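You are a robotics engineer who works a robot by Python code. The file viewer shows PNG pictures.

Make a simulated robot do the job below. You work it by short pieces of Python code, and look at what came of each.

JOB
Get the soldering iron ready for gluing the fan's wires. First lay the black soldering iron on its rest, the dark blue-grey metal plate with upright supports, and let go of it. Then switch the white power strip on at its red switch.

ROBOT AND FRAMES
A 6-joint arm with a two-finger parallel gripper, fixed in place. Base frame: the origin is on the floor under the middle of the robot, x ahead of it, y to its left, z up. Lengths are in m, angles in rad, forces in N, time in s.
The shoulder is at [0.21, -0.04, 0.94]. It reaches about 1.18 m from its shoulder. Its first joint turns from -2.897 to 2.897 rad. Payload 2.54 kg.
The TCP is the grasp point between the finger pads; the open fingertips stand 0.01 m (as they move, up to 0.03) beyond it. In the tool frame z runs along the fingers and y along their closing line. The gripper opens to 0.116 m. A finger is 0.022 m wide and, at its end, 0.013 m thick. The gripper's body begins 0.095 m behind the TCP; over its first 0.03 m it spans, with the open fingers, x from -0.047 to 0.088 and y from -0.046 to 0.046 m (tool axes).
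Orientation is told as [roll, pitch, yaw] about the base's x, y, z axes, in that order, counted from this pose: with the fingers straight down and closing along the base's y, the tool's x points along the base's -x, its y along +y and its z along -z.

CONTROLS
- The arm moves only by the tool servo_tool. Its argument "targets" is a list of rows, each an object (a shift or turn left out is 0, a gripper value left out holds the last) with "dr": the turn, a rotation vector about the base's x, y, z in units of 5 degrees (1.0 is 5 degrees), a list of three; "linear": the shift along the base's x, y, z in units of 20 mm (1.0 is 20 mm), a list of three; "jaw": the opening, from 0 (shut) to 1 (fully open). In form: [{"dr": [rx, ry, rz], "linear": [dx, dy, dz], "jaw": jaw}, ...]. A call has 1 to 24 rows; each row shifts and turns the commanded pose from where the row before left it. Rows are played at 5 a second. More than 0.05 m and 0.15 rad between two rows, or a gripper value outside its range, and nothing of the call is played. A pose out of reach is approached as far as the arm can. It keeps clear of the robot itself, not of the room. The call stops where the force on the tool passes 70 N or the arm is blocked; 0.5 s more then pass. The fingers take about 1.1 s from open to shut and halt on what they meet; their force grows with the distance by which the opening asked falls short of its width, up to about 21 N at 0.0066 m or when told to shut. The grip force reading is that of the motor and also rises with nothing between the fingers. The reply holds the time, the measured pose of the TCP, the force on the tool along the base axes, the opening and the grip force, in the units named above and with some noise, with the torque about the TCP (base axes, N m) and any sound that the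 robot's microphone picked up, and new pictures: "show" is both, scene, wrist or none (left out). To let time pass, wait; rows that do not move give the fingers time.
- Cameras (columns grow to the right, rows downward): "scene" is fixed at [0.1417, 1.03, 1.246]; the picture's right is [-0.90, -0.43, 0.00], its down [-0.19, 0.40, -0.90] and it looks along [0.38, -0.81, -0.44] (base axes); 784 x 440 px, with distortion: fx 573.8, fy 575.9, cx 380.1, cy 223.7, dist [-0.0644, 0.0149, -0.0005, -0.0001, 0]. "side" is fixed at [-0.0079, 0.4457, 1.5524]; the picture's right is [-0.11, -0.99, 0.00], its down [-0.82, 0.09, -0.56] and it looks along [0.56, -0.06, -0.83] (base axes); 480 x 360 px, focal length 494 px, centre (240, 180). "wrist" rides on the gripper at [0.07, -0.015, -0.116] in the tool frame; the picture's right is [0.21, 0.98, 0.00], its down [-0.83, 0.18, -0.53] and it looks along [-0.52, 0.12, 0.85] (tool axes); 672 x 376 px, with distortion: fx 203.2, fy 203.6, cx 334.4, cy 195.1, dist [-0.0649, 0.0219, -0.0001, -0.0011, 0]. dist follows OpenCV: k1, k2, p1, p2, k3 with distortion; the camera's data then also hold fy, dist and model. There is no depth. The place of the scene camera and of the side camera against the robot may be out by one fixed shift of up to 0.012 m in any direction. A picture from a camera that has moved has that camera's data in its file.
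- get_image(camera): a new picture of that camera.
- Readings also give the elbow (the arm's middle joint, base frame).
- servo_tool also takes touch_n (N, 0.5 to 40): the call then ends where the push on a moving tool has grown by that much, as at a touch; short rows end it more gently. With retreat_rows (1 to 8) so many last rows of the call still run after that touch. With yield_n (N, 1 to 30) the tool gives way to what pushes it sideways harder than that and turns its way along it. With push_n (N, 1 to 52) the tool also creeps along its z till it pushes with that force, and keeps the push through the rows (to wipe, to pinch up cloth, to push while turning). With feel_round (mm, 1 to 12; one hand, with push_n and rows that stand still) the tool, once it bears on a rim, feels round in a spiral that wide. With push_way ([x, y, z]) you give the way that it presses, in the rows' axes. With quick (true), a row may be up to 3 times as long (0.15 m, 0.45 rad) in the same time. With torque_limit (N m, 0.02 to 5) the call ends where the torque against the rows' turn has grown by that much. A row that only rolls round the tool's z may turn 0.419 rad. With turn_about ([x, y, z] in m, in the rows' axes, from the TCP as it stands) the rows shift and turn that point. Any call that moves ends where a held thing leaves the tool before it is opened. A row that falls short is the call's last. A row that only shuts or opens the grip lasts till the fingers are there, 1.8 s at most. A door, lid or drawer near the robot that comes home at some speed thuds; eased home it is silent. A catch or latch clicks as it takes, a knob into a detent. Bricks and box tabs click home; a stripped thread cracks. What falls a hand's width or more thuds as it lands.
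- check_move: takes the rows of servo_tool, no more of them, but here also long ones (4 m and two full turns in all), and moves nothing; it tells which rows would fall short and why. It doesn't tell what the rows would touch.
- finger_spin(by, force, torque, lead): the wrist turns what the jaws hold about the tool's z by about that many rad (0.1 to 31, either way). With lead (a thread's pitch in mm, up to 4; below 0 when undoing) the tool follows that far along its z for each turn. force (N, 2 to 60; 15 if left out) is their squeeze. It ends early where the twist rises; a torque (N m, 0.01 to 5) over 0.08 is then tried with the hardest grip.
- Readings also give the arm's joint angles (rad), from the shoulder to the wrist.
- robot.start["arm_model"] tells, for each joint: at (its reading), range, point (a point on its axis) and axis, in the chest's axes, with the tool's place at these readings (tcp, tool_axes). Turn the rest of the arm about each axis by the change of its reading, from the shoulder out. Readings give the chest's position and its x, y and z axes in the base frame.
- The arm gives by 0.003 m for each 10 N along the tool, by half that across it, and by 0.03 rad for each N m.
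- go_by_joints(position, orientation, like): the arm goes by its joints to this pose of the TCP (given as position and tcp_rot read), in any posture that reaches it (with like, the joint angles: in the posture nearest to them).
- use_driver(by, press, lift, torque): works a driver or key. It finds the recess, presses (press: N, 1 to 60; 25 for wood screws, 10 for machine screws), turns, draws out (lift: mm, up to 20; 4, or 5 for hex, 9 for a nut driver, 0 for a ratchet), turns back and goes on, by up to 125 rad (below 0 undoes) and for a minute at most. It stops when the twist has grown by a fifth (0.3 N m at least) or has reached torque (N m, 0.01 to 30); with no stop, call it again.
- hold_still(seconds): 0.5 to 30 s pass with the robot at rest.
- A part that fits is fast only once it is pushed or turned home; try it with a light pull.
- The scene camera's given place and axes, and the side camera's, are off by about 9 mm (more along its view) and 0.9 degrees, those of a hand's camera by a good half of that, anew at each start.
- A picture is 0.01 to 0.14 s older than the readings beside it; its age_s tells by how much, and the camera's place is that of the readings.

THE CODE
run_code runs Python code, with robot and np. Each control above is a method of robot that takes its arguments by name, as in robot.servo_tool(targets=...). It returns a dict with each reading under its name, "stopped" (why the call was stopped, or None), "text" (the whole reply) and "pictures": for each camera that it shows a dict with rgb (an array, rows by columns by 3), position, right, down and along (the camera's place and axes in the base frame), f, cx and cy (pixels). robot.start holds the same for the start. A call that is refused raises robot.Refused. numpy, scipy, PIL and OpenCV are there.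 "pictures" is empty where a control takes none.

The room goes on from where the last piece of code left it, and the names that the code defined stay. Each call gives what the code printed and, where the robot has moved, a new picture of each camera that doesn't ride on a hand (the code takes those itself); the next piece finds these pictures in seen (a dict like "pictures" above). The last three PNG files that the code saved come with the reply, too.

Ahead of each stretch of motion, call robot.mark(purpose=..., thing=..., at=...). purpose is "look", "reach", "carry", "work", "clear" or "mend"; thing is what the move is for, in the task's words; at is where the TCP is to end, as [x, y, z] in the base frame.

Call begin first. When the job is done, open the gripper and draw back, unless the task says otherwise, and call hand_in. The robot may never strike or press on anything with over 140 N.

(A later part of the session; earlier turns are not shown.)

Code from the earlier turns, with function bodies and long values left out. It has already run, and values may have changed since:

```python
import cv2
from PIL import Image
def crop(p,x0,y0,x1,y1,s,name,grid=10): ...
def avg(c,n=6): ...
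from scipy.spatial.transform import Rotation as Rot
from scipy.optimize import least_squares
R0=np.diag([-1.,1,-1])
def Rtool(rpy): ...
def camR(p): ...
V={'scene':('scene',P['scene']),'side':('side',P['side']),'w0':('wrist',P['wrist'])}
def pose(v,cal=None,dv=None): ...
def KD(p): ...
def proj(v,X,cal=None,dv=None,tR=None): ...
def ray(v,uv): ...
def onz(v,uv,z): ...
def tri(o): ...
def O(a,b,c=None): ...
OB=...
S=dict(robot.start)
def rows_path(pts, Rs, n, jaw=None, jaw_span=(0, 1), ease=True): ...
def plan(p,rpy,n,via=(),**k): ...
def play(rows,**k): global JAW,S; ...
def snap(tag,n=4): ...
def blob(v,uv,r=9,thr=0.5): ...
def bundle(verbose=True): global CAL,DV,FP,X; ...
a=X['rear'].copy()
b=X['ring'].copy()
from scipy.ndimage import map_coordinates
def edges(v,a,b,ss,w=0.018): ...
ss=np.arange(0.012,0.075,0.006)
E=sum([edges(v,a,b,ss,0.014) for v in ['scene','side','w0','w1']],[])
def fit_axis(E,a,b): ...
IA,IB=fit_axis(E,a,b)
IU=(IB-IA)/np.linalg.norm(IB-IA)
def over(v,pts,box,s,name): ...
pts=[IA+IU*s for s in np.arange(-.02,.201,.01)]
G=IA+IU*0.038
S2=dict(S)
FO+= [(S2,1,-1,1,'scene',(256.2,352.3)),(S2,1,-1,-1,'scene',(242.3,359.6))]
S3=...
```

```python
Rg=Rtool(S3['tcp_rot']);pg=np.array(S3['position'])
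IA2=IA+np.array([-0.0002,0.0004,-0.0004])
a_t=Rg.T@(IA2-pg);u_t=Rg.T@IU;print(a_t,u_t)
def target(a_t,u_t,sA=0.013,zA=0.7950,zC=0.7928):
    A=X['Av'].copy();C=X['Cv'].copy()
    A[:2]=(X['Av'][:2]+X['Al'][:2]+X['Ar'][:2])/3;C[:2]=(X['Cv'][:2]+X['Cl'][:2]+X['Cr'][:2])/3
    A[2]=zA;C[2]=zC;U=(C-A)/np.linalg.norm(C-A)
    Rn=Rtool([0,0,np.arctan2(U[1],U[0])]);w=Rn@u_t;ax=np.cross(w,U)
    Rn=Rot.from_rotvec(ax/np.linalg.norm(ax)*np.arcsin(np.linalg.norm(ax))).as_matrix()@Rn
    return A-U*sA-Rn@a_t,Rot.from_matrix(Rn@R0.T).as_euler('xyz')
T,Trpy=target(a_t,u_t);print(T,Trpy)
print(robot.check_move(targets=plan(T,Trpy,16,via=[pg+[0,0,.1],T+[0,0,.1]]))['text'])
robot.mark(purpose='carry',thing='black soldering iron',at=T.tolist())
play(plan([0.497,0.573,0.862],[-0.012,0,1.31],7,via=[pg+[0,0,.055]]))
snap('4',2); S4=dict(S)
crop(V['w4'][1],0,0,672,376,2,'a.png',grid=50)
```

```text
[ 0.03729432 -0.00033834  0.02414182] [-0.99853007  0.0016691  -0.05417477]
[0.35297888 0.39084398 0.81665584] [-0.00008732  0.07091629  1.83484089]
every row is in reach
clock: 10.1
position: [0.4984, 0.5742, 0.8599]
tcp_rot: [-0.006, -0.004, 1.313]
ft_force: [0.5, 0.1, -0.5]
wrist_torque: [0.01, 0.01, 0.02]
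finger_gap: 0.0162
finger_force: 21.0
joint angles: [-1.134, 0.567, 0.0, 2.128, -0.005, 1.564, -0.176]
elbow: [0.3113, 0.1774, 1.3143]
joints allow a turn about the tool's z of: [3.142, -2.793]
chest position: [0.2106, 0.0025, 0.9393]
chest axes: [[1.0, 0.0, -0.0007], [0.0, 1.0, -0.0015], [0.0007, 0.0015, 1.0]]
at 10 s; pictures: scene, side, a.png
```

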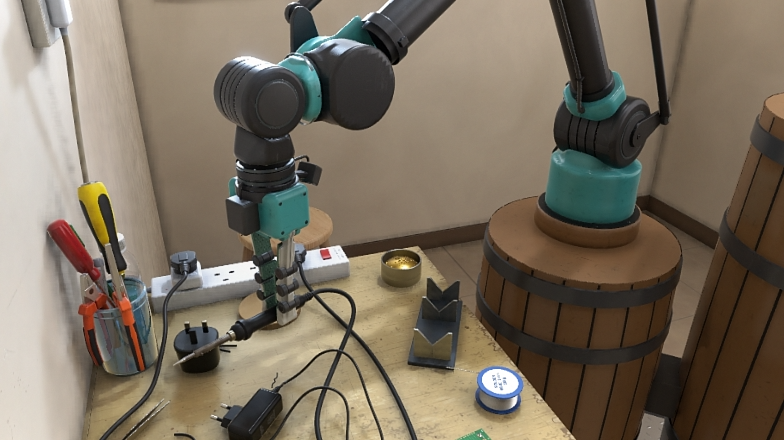

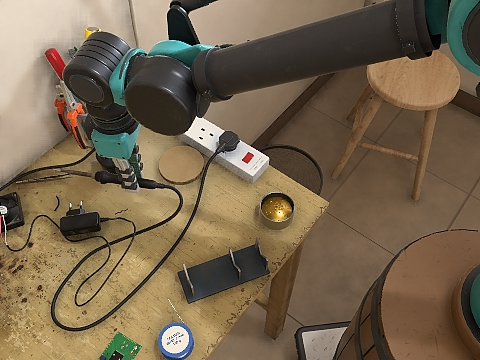

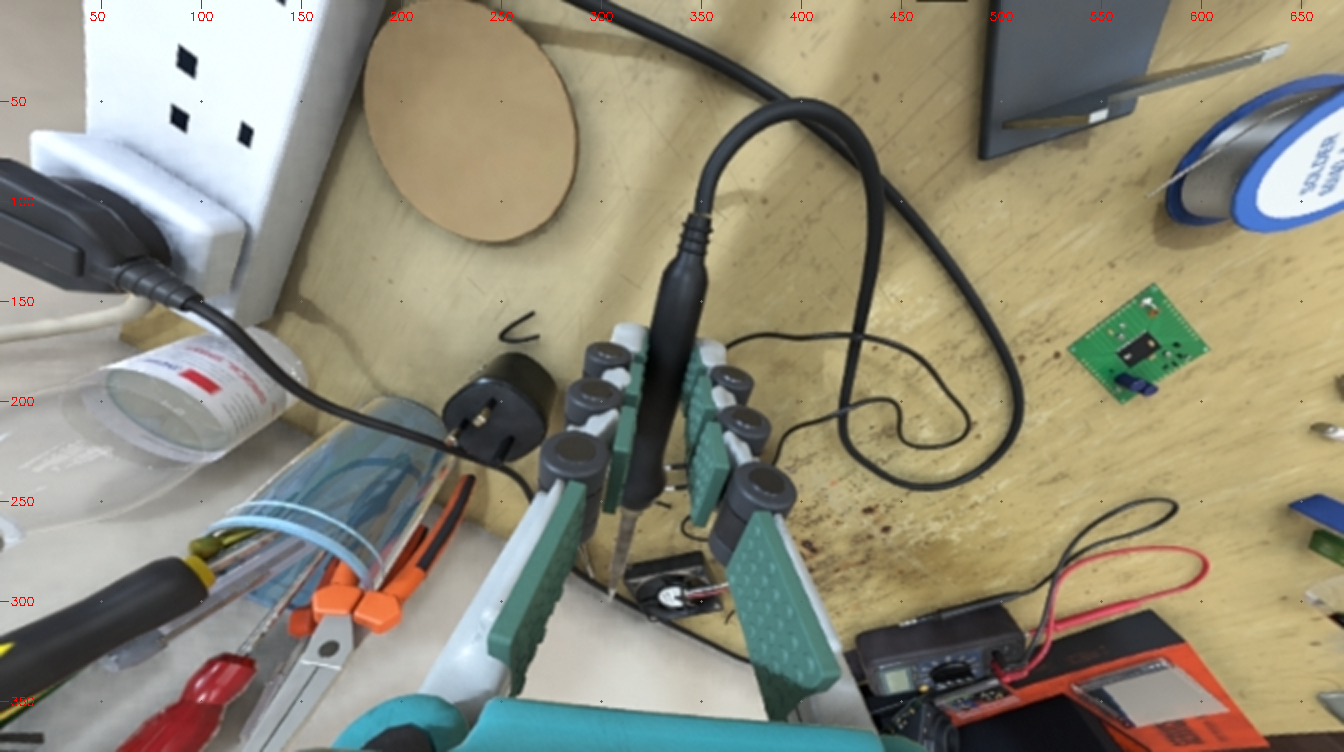

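```python
crop(V['sc4'][1],160,260,470,440,4,'a.png',grid=20)
crop(V['sd4'][1],0,140,300,360,4,'b.png',grid=20)
bl=(V['sd4'][1]['rgb'].astype(float)*.6+V['side'][1]['rgb']*.4).astype(np.uint8)
crop(bl,0,140,300,360,4,'c.png',grid=20)
```

```text
at 10 s; pictures: a.png, b.png, c.png
```

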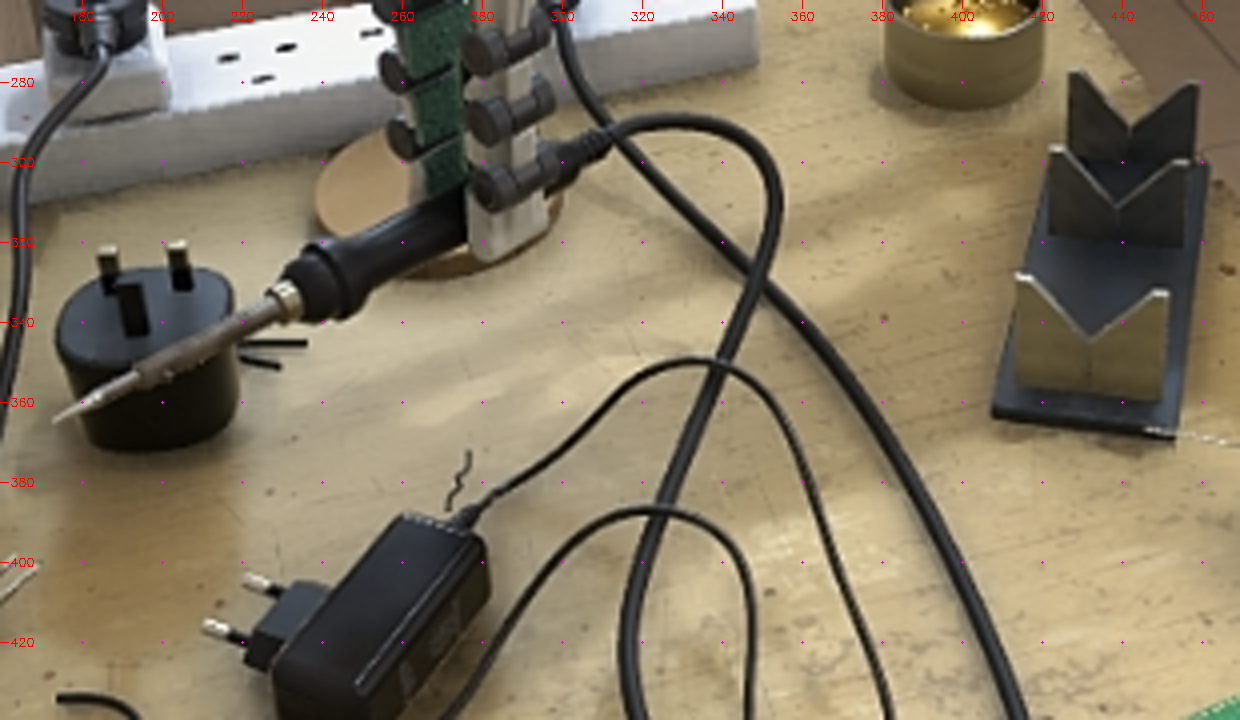

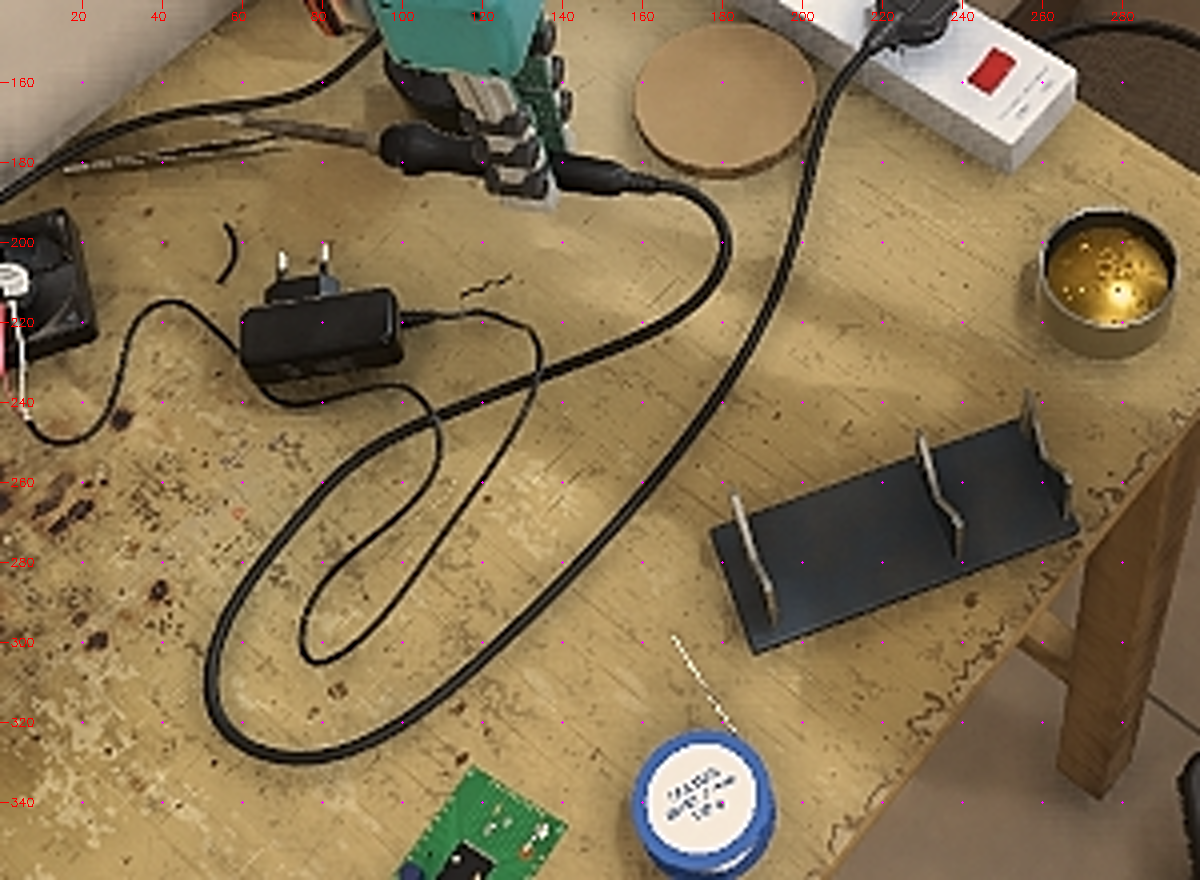

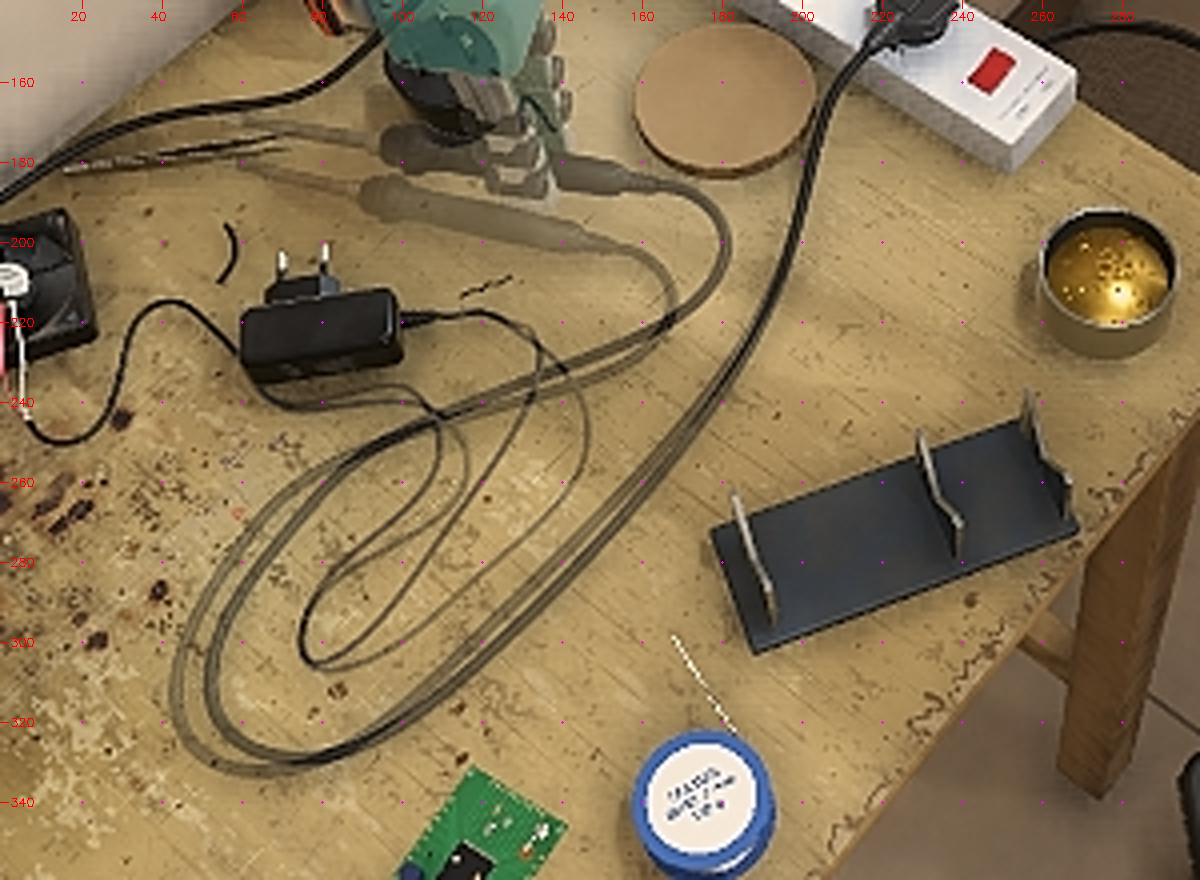

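```python
play(plan([0.415,0.44,0.875],[-0.012,0.035,1.58],9,via=[[0.465,0.50,0.878]]))
snap('5',3); S5=dict(S)
crop(V['w5'][1],0,0,672,376,2,'a.png',grid=50)
crop(V['sc5'][1],200,220,540,440,4,'b.png',grid=20)
crop(V['sd5'][1],0,140,320,360,4,'c.png',grid=20)
```

```text
clock: 12.3
position: [0.4156, 0.4403, 0.8775]
tcp_rot: [-0.01, 0.039, 1.576]
ft_force: [0.3, 0.9, -0.4]
wrist_torque: [0.01, -0.01, -0.03]
finger_gap: 0.0162
finger_force: 21.0
joint angles: [-1.18, 0.269, 0.0, 2.243, -0.023, 1.6, -0.396]
elbow: [0.2555, 0.0692, 1.3679]
joints allow a turn about the tool's z of: [3.316, -2.618]
chest position: [0.2106, 0.0021, 0.9393]
chest axes: [[1.0, 0.0, -0.0006], [0.0, 1.0, -0.0011], [0.0006, 0.0011, 1.0]]
at 13 s; pictures: scene, side, a.png, b.png, c.png
```

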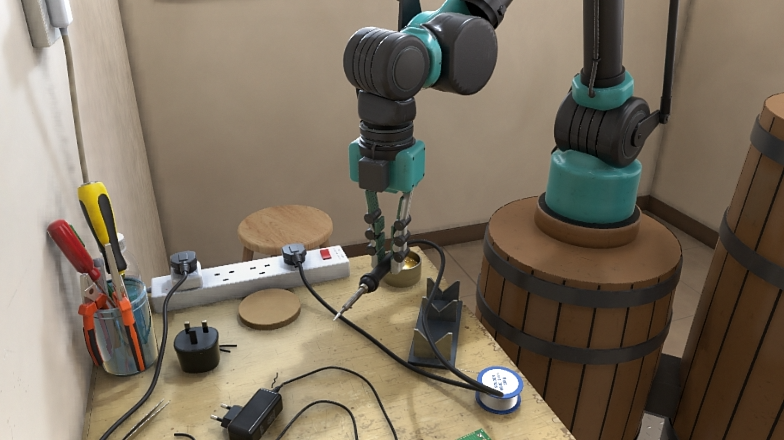

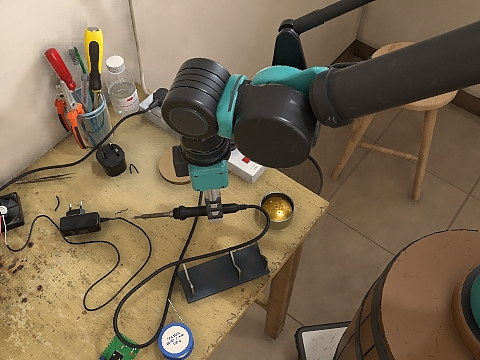

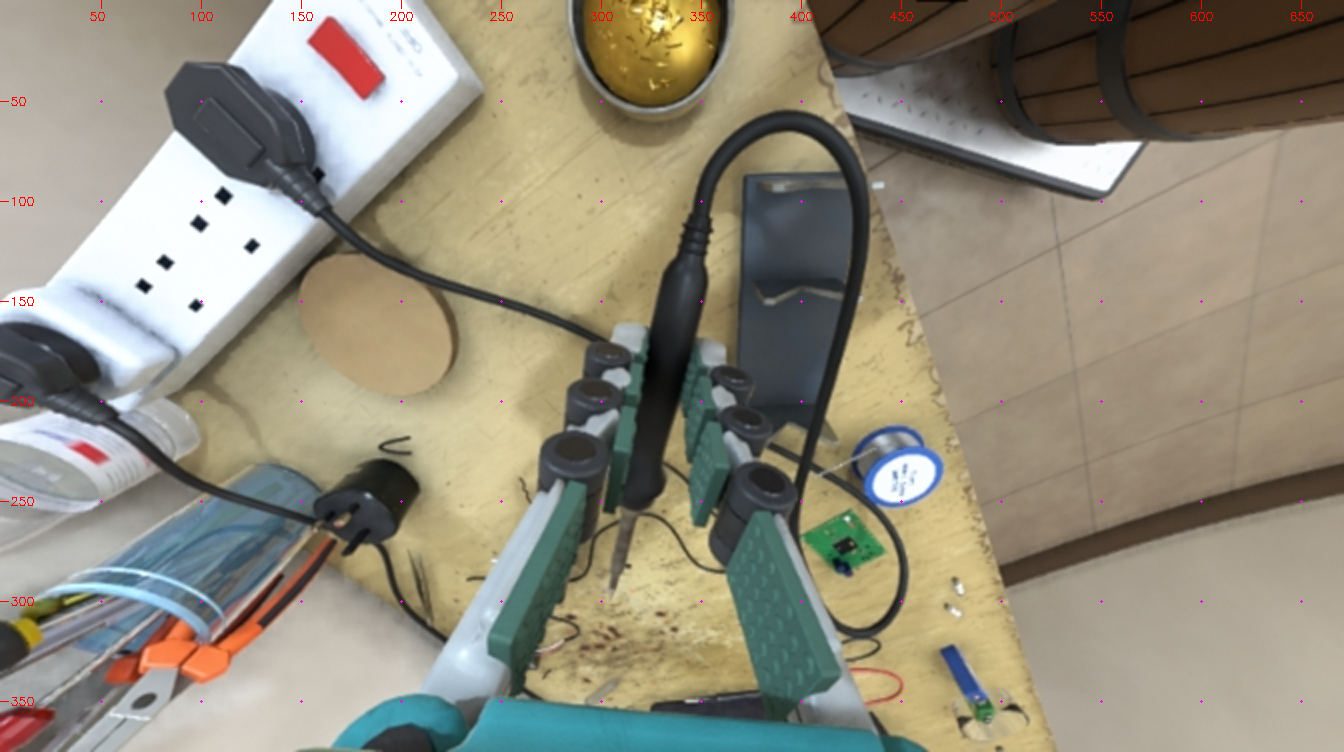

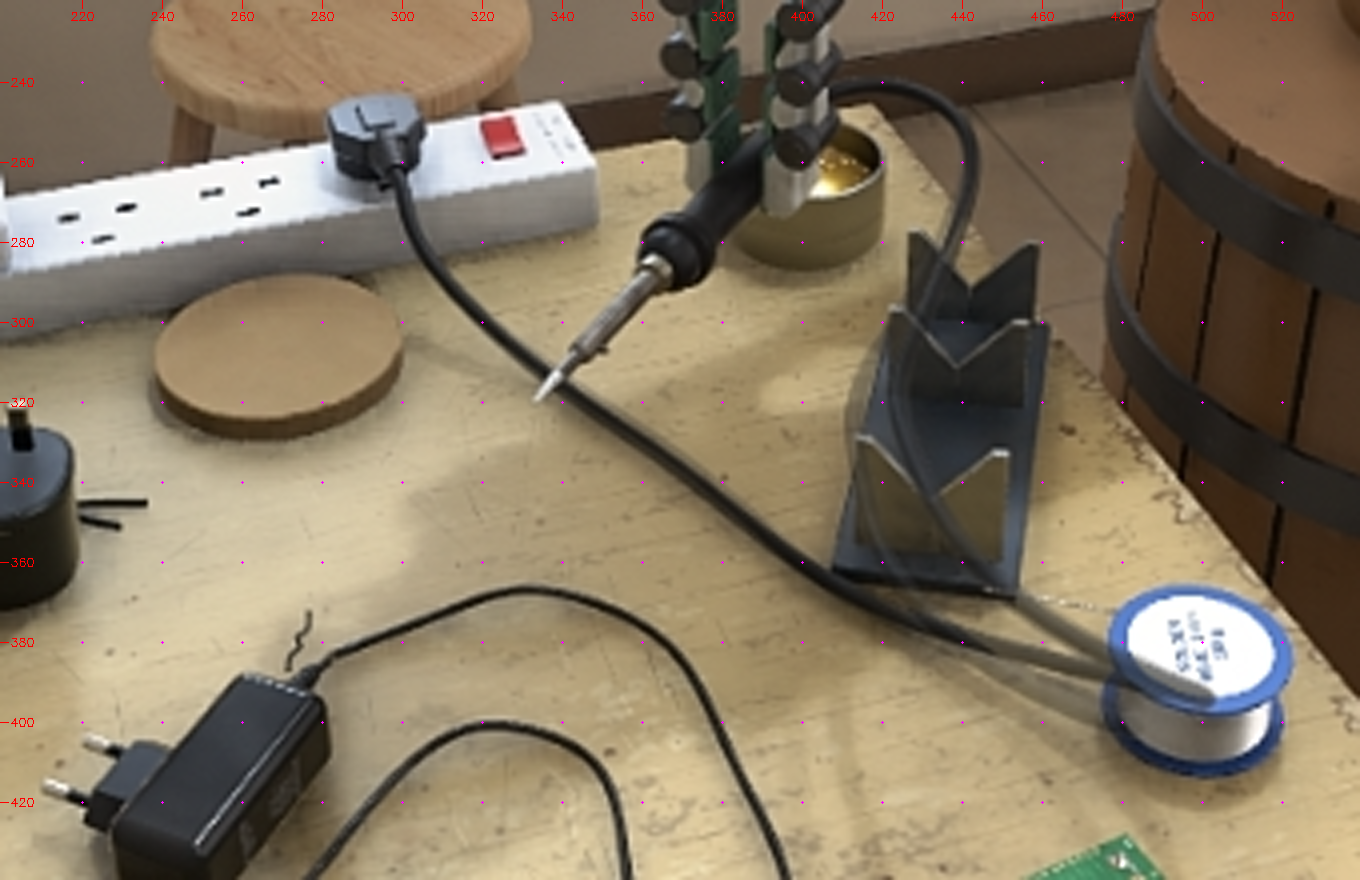

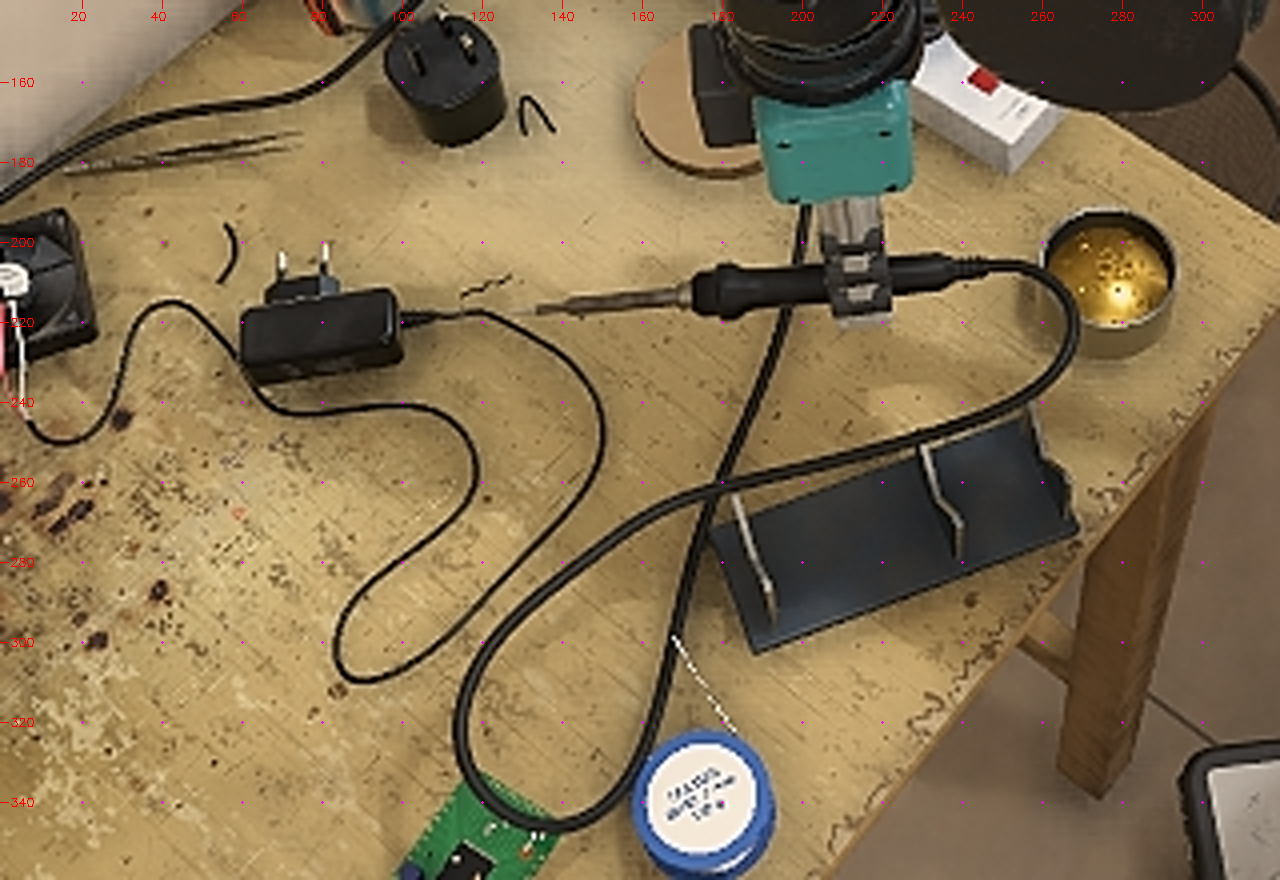

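```python
snap('5',4)
crop(V['sc5'][1],280,220,540,440,5,'b.png',grid=20)
crop(V['w5'][1],350,70,480,250,6,'a.png',grid=10)
crop(V['w5'][1],135,0,225,70,12,'c.png',grid=10)
from scipy.interpolate import splprep,splev
def curve(pts,n=400):
    tck,u=splprep(np.array(pts,float).T,s=0);return np.array(splev(np.linspace(0,1,n),tck)).T
def cord3d(v1,pts1,v2,pts2):
    c2=curve(pts2);r2=[ray(v2,uv) for uv in c2]
    for uv in pts1:
        t,d=ray(v1,uv);e=np.array([(t2-t)@np.cross(d,d2)/np.linalg.norm(np.cross(d,d2)) for t2,d2 in r2])
        ks=np.nonzero(e[:-1]*e[1:]<0)[0]
        if len(ks)==0: ks=[np.argmin(abs(e))]
        print(uv,[tri({v1:uv,v2:c2[k]}).round(3) for k in ks])
cord3d('sd5',[(255,206.5),(268,221),(255,239),(230,249),(200,257),(170,265),(140,284),(120,303),(114.5,322),(122,340),(138,346),(155,338),(166,305),(176,268),(186,240)],'w5',[(351,105),(362,77),(393,60),(420,72),(430,105),(425,150),(412,200),(400,245),(398,265),(415,310),(432,315),(450,290),(443,260),(415,238),(385,222)])
for n in ['Al','Ar','Av','Bl','Br','Bv','Cl','Cr','Cv','h1','h2','h3','h4','h5','h6','sw']: print(n,proj('w5',X[n])[0].round(1))
```

```text
(255, 206.5) [array([0.414, 0.371, 0.852]), array([0.386, 0.376, 0.9  ])]
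(268, 221) [array([0.389, 0.353, 0.844])]
(255, 239) [array([0.404, 0.369, 0.754]), array([0.359, 0.378, 0.843])]
(230, 249) [array([0.347, 0.42 , 0.841])]
(200, 257) [array([0.338, 0.468, 0.84 ])]
(170, 265) [array([0.329, 0.516, 0.842]), array([0.304, 0.511, 0.896])]
(140, 284) [array([0.306, 0.564, 0.836]), array([0.288, 0.558, 0.876])]
(120, 303) [array([0.284, 0.598, 0.82 ]), array([0.271, 0.591, 0.854])]
(114.5, 322) [array([0.271, 0.614, 0.777]), array([0.246, 0.6  , 0.848])]
(122, 340) [array([0.256, 0.612, 0.727]), array([0.224, 0.592, 0.831])]
(138, 346) [array([0.251, 0.59 , 0.702]), array([0.218, 0.572, 0.812]), array([0.258, 0.593, 0.68 ])]
(155, 338) [array([0.259, 0.559, 0.707])]
(166, 305) [array([0.293, 0.533, 0.768]), array([0.265, 0.525, 0.843]), array([0.289, 0.532, 0.779])]
(176, 268) [array([0.327, 0.508, 0.833]), array([0.301, 0.503, 0.891])]
(186, 240) [array([0.351, 0.487, 0.878]), array([0.331, 0.485, 0.917])]
Al [390.2  91.9]
Ar [440.4  90.7]
Av [406.7  91.3]
Bl [385.8 149.2]
Br [430.  147.7]
Bv [401.1 142.5]
Cl [381.6 221.8]
Cr [419.3 219.9]
Cv [395.2 210.3]
h1 [112.4  96.9]
h2 [100.5 111.4]
h3 [126.5 122.4]
h4 [ 83.3 130.7]
h5 [ 72.6 142.7]
h6 [ 98.6 152.3]
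sw [174.5  28.2]
at 13 s; pictures: b.png, a.png, c.png
```

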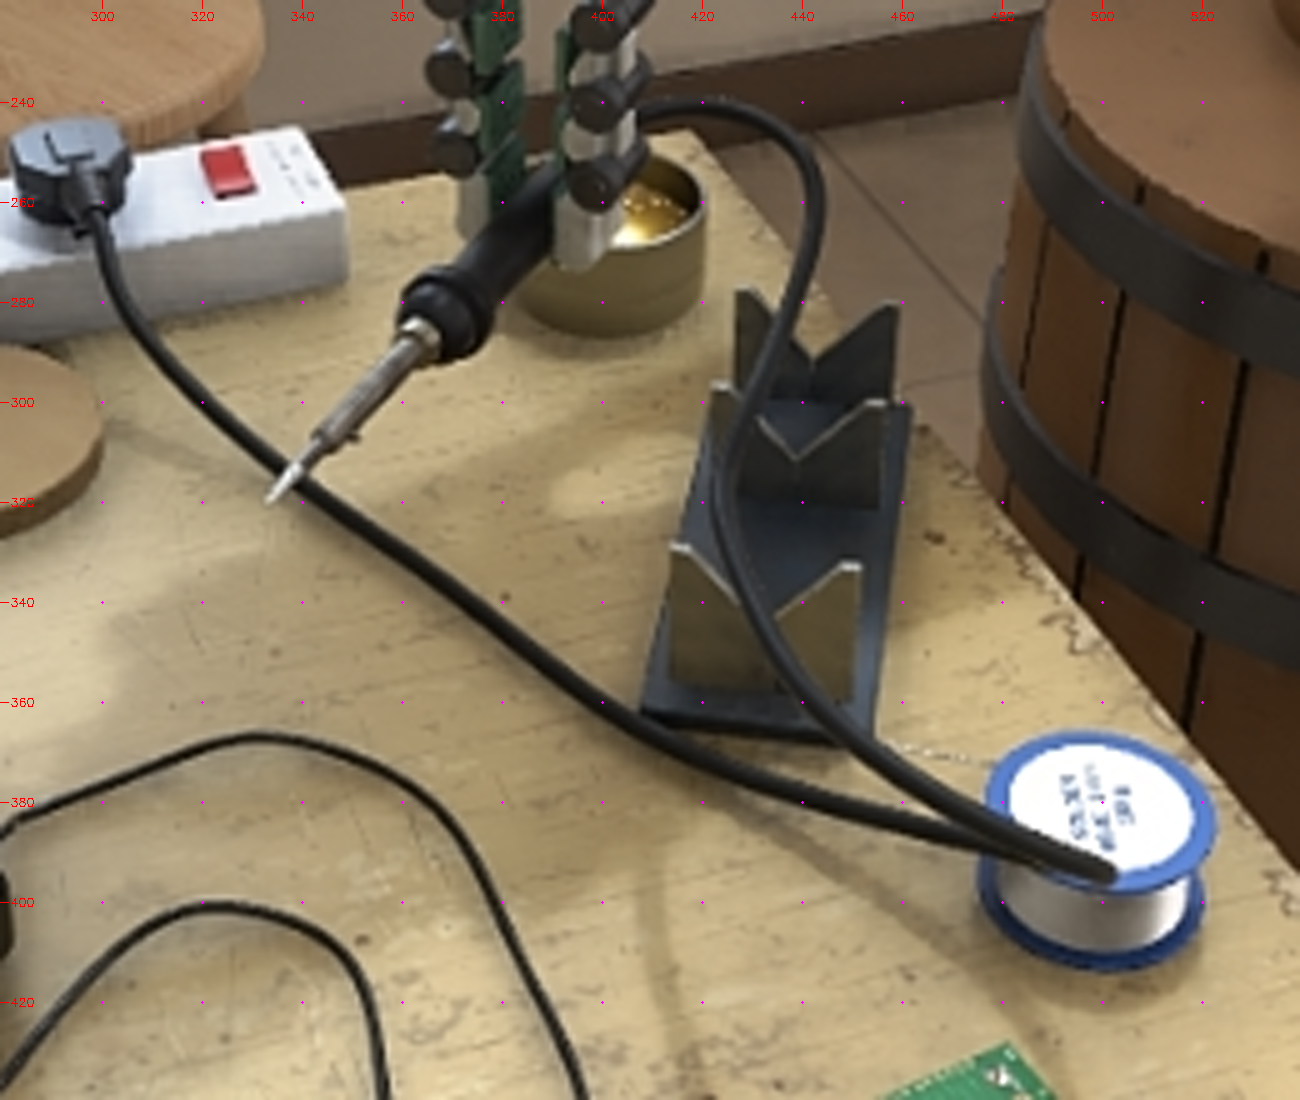

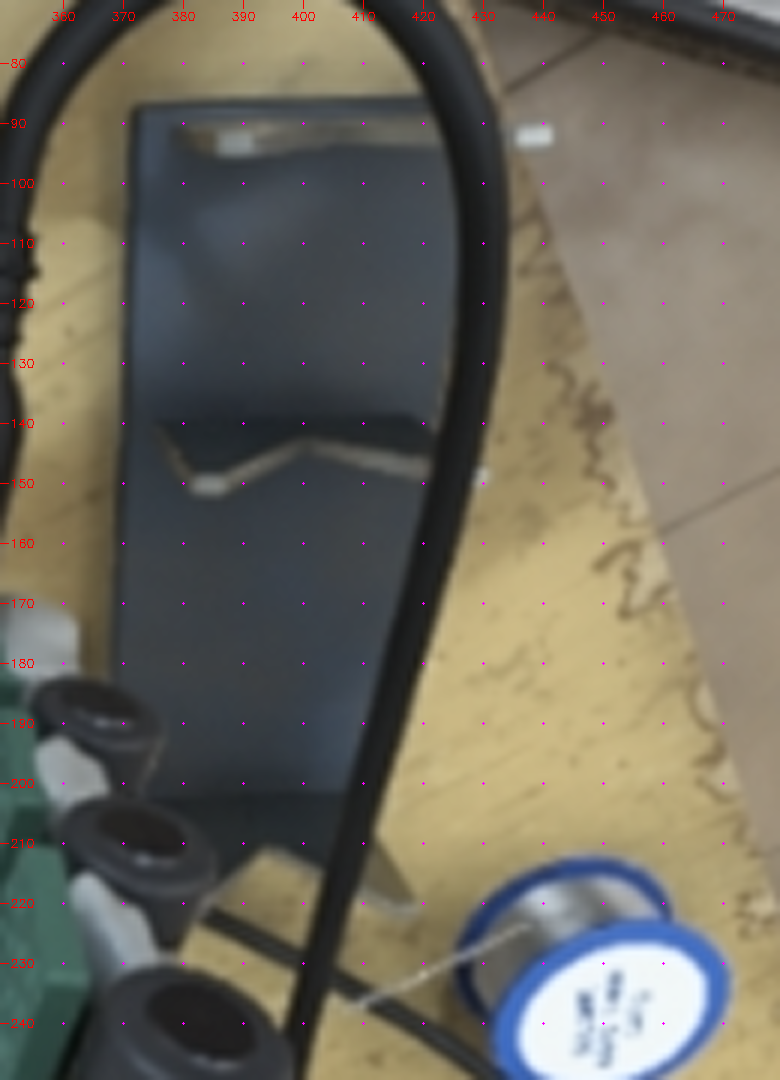

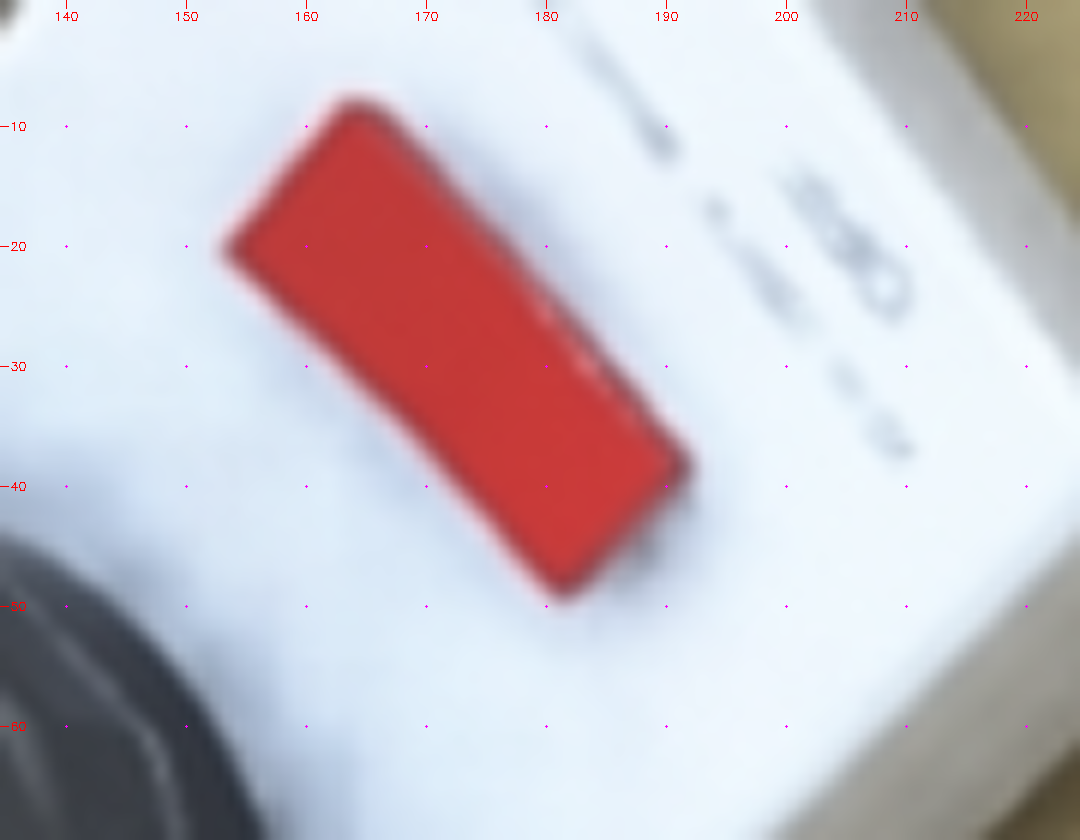

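```python
for n,uv in dict(Al=(388.7,93.4),Ar=(438.5,92),Bl=(384.2,150.3),Bv=(400.3,143.3),Cv=(394.6,211),Cr=(417.5,221.3)).items(): OB[n]['w5']=uv
for n in ['h1','h2','h3','h4','h5','h6']: OB[n]['w5']=blob('w5',proj('w5',X[n])[0],6)
for n,uv in dict(h4=(93,31),h5=(89,59),h6=(122.5,67)).items(): OB[n]['w4']=blob('w4',uv,11)
OB['Cl']['w4']=(549,57.8);OB['Cr']['w4']=(637,24.6)
bundle()
def iron_in_hand(tag,St):
    Rg=Rtool(St['tcp_rot']);pg=np.array(St['position'])
    pts=[pg+Rg@(a_t+u_t*s) for s in np.r_[np.arange(-.02,.181,.01),.185]]
    ims=[]
    for v,s in (('sc',5),('sd',5),('w',3)):
        uv=proj(v+tag,np.array(pts));lo=np.maximum(uv.min(0)-25,0).astype(int);hi=(uv.max(0)+25).astype(int)
        over(v+tag,pts,(lo[0],lo[1],hi[0],hi[1]),s+2,v+'.png')
T,Trpy=target(a_t,u_t);print(T,Trpy)
tp=tri({'sc5':(333.3,320.2),'sd5':(128,218),'w5':(305.3,299)});print('tip in tool',Rtool(S5['tcp_rot']).T@(tp-S5['position']),a_t+u_t*.185)
H=T+[0,0,0.038]
play(plan(H,Trpy,8,via=[[T[0]+.004,T[1]+.003,0.882]]))
snap('6',2);snap('6',3); S6=dict(S)
iron_in_hand('6',S6)
```

```text
scene [ 0.0089  0.0024 -0.0152 -0.0081 -0.0147 -0.0012]
side [-0.0023 -0.0043 -0.0052 -0.0013  0.0045  0.0016]
wrist [ 0.0018 -0.0018  0.003   0.0099 -0.001   0.0006]
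{'w0': array([ 0.00032277,  0.00014656, -0.00000227,  0.00060426,  0.00037209,  0.00080961]), 'w1': array([ 0.0000815 ,  0.00015553, -0.00012166, -0.00060366,  0.00022414, -0.0000984 ]), 'w2': array([-0.00044872, -0.00000844, -0.00019553,  0.00019867, -0.00059722,  0.00003325]), 'w4': array([-0.00038394, -0.00019277,  0.00056008, -0.00020331, -0.00108844, -0.00027402]), 'w5': array([ 0.00078314, -0.00020349, -0.00025299,  0.00049597,  0.00143369, -0.00069875])}
finger [0.0102 0.0283 0.0003 0.0003 0.011 ]
[[-0.0, 0.1], [-0.3, 0.2], [0.2, 0.1], [-0.2, -0.2], [-0.2, 0.4], [-0.1, 0.3], [-0.1, -0.2], [0.2, -0.2], [0.1, -0.7], [0.6, -0.3], [-0.2, -0.3], [0.7, -0.0], [0.1, -0.1], [0.5, 0.0], [-0.1, 0.1], [-0.2, 0.0], [-0.5, -0.0], [-0.1, 0.1], [-0.6, 0.6]]
Al [0.3808 0.3717 0.8032] {'scene': 0.1, 'side': 0.2, 'w0': 0.2, 'w5': 0.1}
Ar [0.3392 0.3606 0.803 ] {'scene': 0.2, 'side': 0.3, 'w0': 0.2, 'w5': 0.2}
Av [0.3602 0.3669 0.7816] {'scene': 0.2, 'side': 0.3, 'w0': 0.1}
Bl [0.3679 0.42   0.8023] {'scene': 0.1, 'side': 0.2, 'w0': 0.2, 'w5': 0.2}
Br [0.3262 0.4087 0.8022] {'scene': 0.3, 'side': 0.5, 'w0': 0.2}
Bv [0.3471 0.4144 0.7804] {'scene': 0.2, 'side': 0.3, 'w0': 0.2, 'w5': 0.2}
Cl [0.3459 0.499  0.8086] {'scene': 0.6, 'side': 0.1, 'w0': 0.6, 'w4': 0.3}
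Cr [0.3048 0.4876 0.8084] {'scene': 0.4, 'side': 0.6, 'w0': 0.4, 'w5': 0.7, 'w4': 0.1}
Cv [0.3257 0.4933 0.7867] {'scene': 0.2, 'side': 0.2, 'w0': 0.2, 'w5': 0.3}
pl [0.3507 0.5129 0.7653] {'scene': 0.3, 'side': 0.1, 'w0': 0.2, 'w1': 0.2}
pr [0.2946 0.4969 0.7653] {'scene': 0.4, 'side': 0.2, 'w0': 0.3}
pf [0.3335 0.3539 0.7652] {'scene': 0.3, 'side': 0.4, 'w0': 0.3}
h1 [0.6286 0.4289 0.79  ] {'scene': 0.2, 'side': 0.2, 'w0': 0.2, 'w5': 0.1}
h2 [0.644  0.4449 0.79  ] {'scene': 0.1, 'side': 0.2, 'w0': 0.2, 'w5': 0.1}
h3 [0.6224 0.4505 0.79  ] {'scene': 0.2, 'side': 0.2, 'w0': 0.1, 'w5': 0.1}
h4 [0.6669 0.4685 0.79  ] {'scene': 0.1, 'side': 0.2, 'w1': 0.1, 'w5': 0.1, 'w4': 0.1}
h5 [0.6822 0.4844 0.79  ] {'scene': 0.1, 'side': 0.2, 'w1': 0.0, 'w5': 0.2, 'w4': 0.1}
h6 [0.6605 0.4899 0.79  ] {'scene': 0.1, 'side': 0.0, 'w0': 0.2, 'w1': 0.1, 'w5': 0.0, 'w4': 0.1}
sw [0.561  0.3638 0.7935] {'scene': 0.3, 'side': 0.3, 'w0': 0.1}
sc1 [0.52   0.3602 0.7885] {'scene': 0.2, 'side': 0.2, 'w0': 0.1}
sc2 [0.5585 0.3231 0.7899] {'scene': 0.3, 'side': 0.2, 'w0': 0.2}
p1 [0.5056 0.6836 0.774 ] {'scene': 0.3, 'side': 0.4, 'w0': 0.3, 'w1': 0.1, 'w2': 0.1}
p2 [0.5043 0.7027 0.774 ] {'scene': 0.0, 'side': 0.2, 'w0': 0.5, 'w1': 0.2, 'w2': 0.4}
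u1 [0.6076 0.6235 0.8166] {'scene': 0.1, 'side': 0.2}
u2 [0.5898 0.6116 0.8168] {'scene': 0.0, 'side': 0.1}
wa [0.5721 0.5796 0.7612] {'scene': 0.2, 'side': 0.3, 'w0': 0.2, 'w1': 0.1, 'w2': 0.1}
wb [0.5725 0.5935 0.7613] {'scene': 0.2, 'side': 0.1, 'w0': 0.8, 'w1': 0.3, 'w2': 0.3}
sa [0.4917 0.5993 0.7606] {'scene': 0.2, 'side': 0.4, 'w0': 0.1, 'w1': 0.4}
sb [0.4822 0.6239 0.7608] {'scene': 0.1, 'side': 0.2, 'w0': 0.2, 'w1': 0.2}
rear [0.5033 0.5657 0.768 ] {'scene': 0.5, 'side': 0.7, 'w0': 0.9, 'w1': 0.4}
ring [0.5364 0.6708 0.7761] {'scene': 0.4, 'side': 0.8}
tip [0.5643 0.7416 0.7753] {'scene': 1.0, 'side': 1.0, 'w1': 1.0, 'w2': 0.5}
[0.35297346 0.39132969 0.81665554] [-0.00008735  0.07092794  1.835264  ]
tip in tool [-0.14247723  0.00107618  0.01554879] [-0.14743375 -0.00002955  0.01411949]
clock: 14.7
position: [0.352, 0.3906, 0.8534]
tcp_rot: [-0.003, 0.066, 1.836]
ft_force: [0.1, 1.1, -1.5]
wrist_torque: [0.01, -0.03, 0.0]
finger_gap: 0.0162
finger_force: 21.2
joint angles: [-1.274, 0.192, 0.0, 2.353, -0.038, 1.625, -0.564]
elbow: [0.2342, 0.038, 1.3771]
joints allow a turn about the tool's z of: [3.491, -2.443]
chest position: [0.2109, 0.0011, 0.9388]
chest axes: [[1.0, 0.0, -0.0005], [0.0, 1.0, -0.0009], [0.0005, 0.0009, 1.0]]
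at 15 s; pictures: scene, side, sc.png, sd.png, w.png
```

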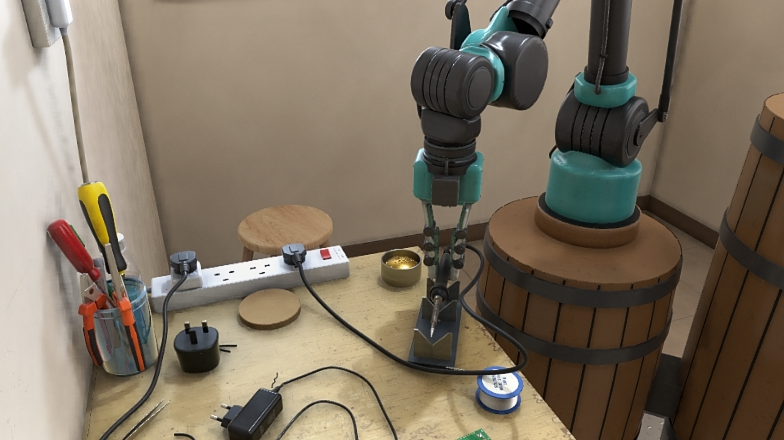

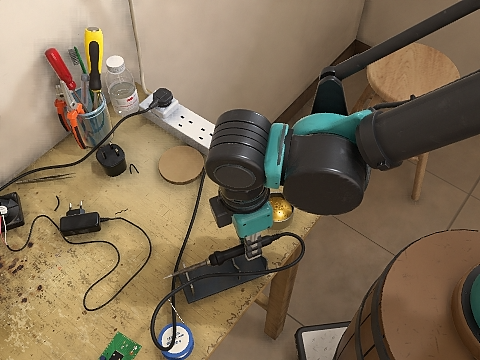

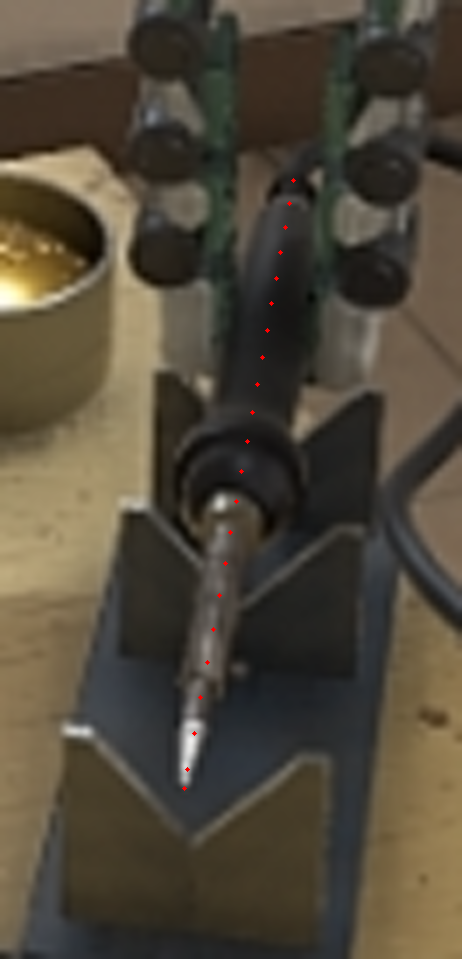

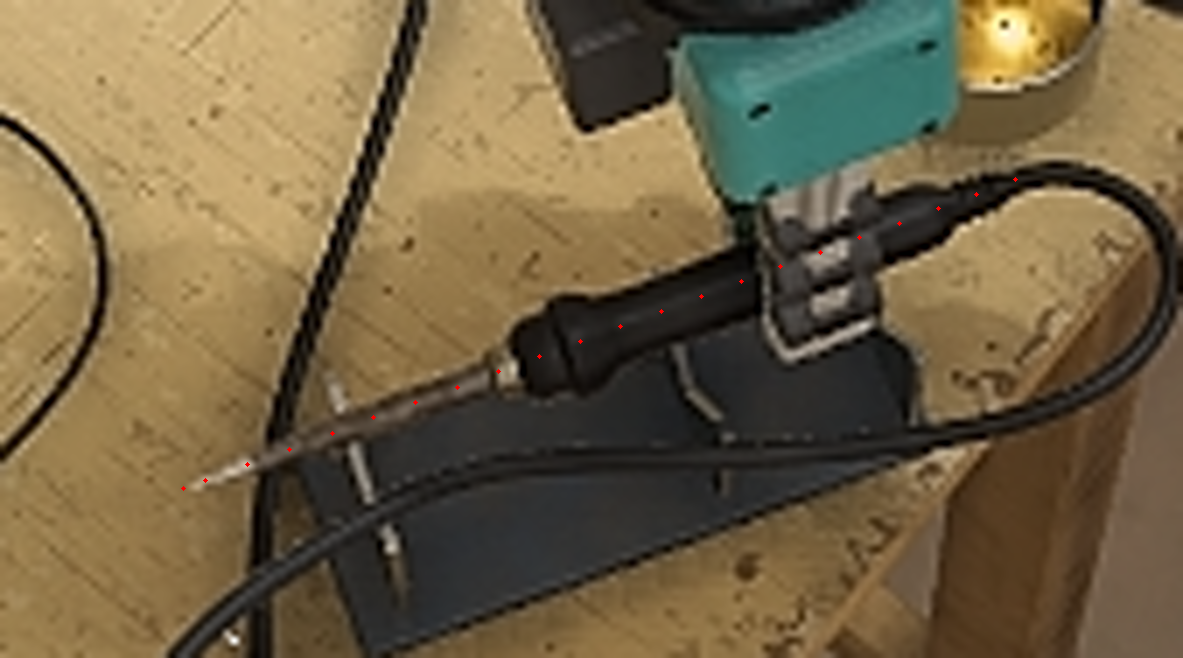

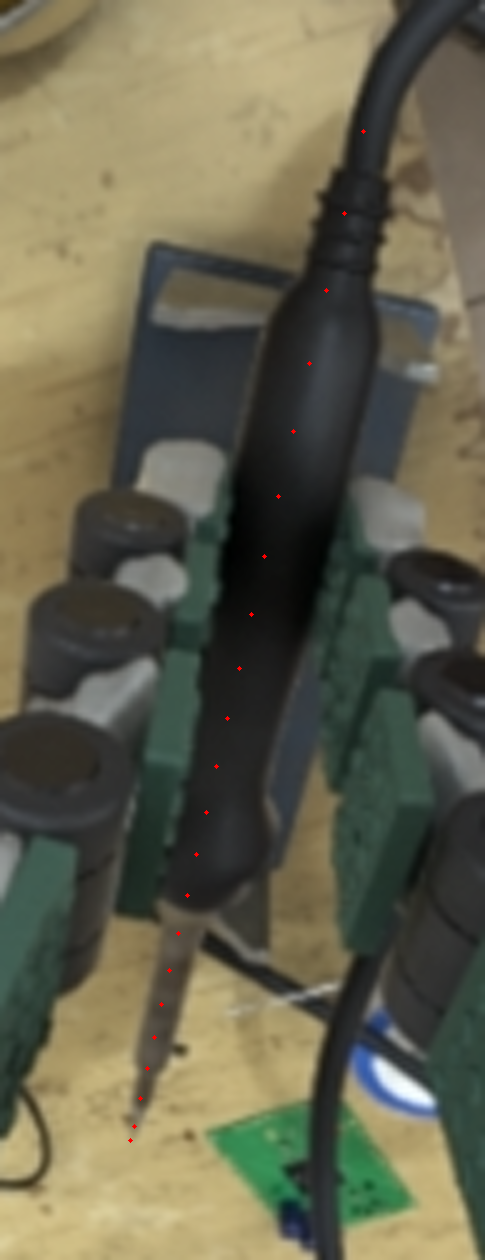

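```python
r=robot.get_image(camera='side');print(r.keys(),r['text'])
if 'ft_force' in r:
    rs=[robot.get_image(camera='side') for i in range(12)]
    print(np.mean([r['ft_force'] for r in rs],0),np.std([r['ft_force'] for r in rs],0),np.mean([r['wrist_torque'] for r in rs],0))
crop(V['sc6'][1],340,220,560,420,5,'a.png',grid=20)
crop(V['sd6'][1],130,200,320,360,6,'b.png',grid=20)
crop(V['w6'][1],0,0,672,376,2,'c.png',grid=50)
```

```text
dict_keys(['stopped', 'text', 'taken', 'pictures']) taken
at 15 s; pictures: a.png, b.png, c.png
```

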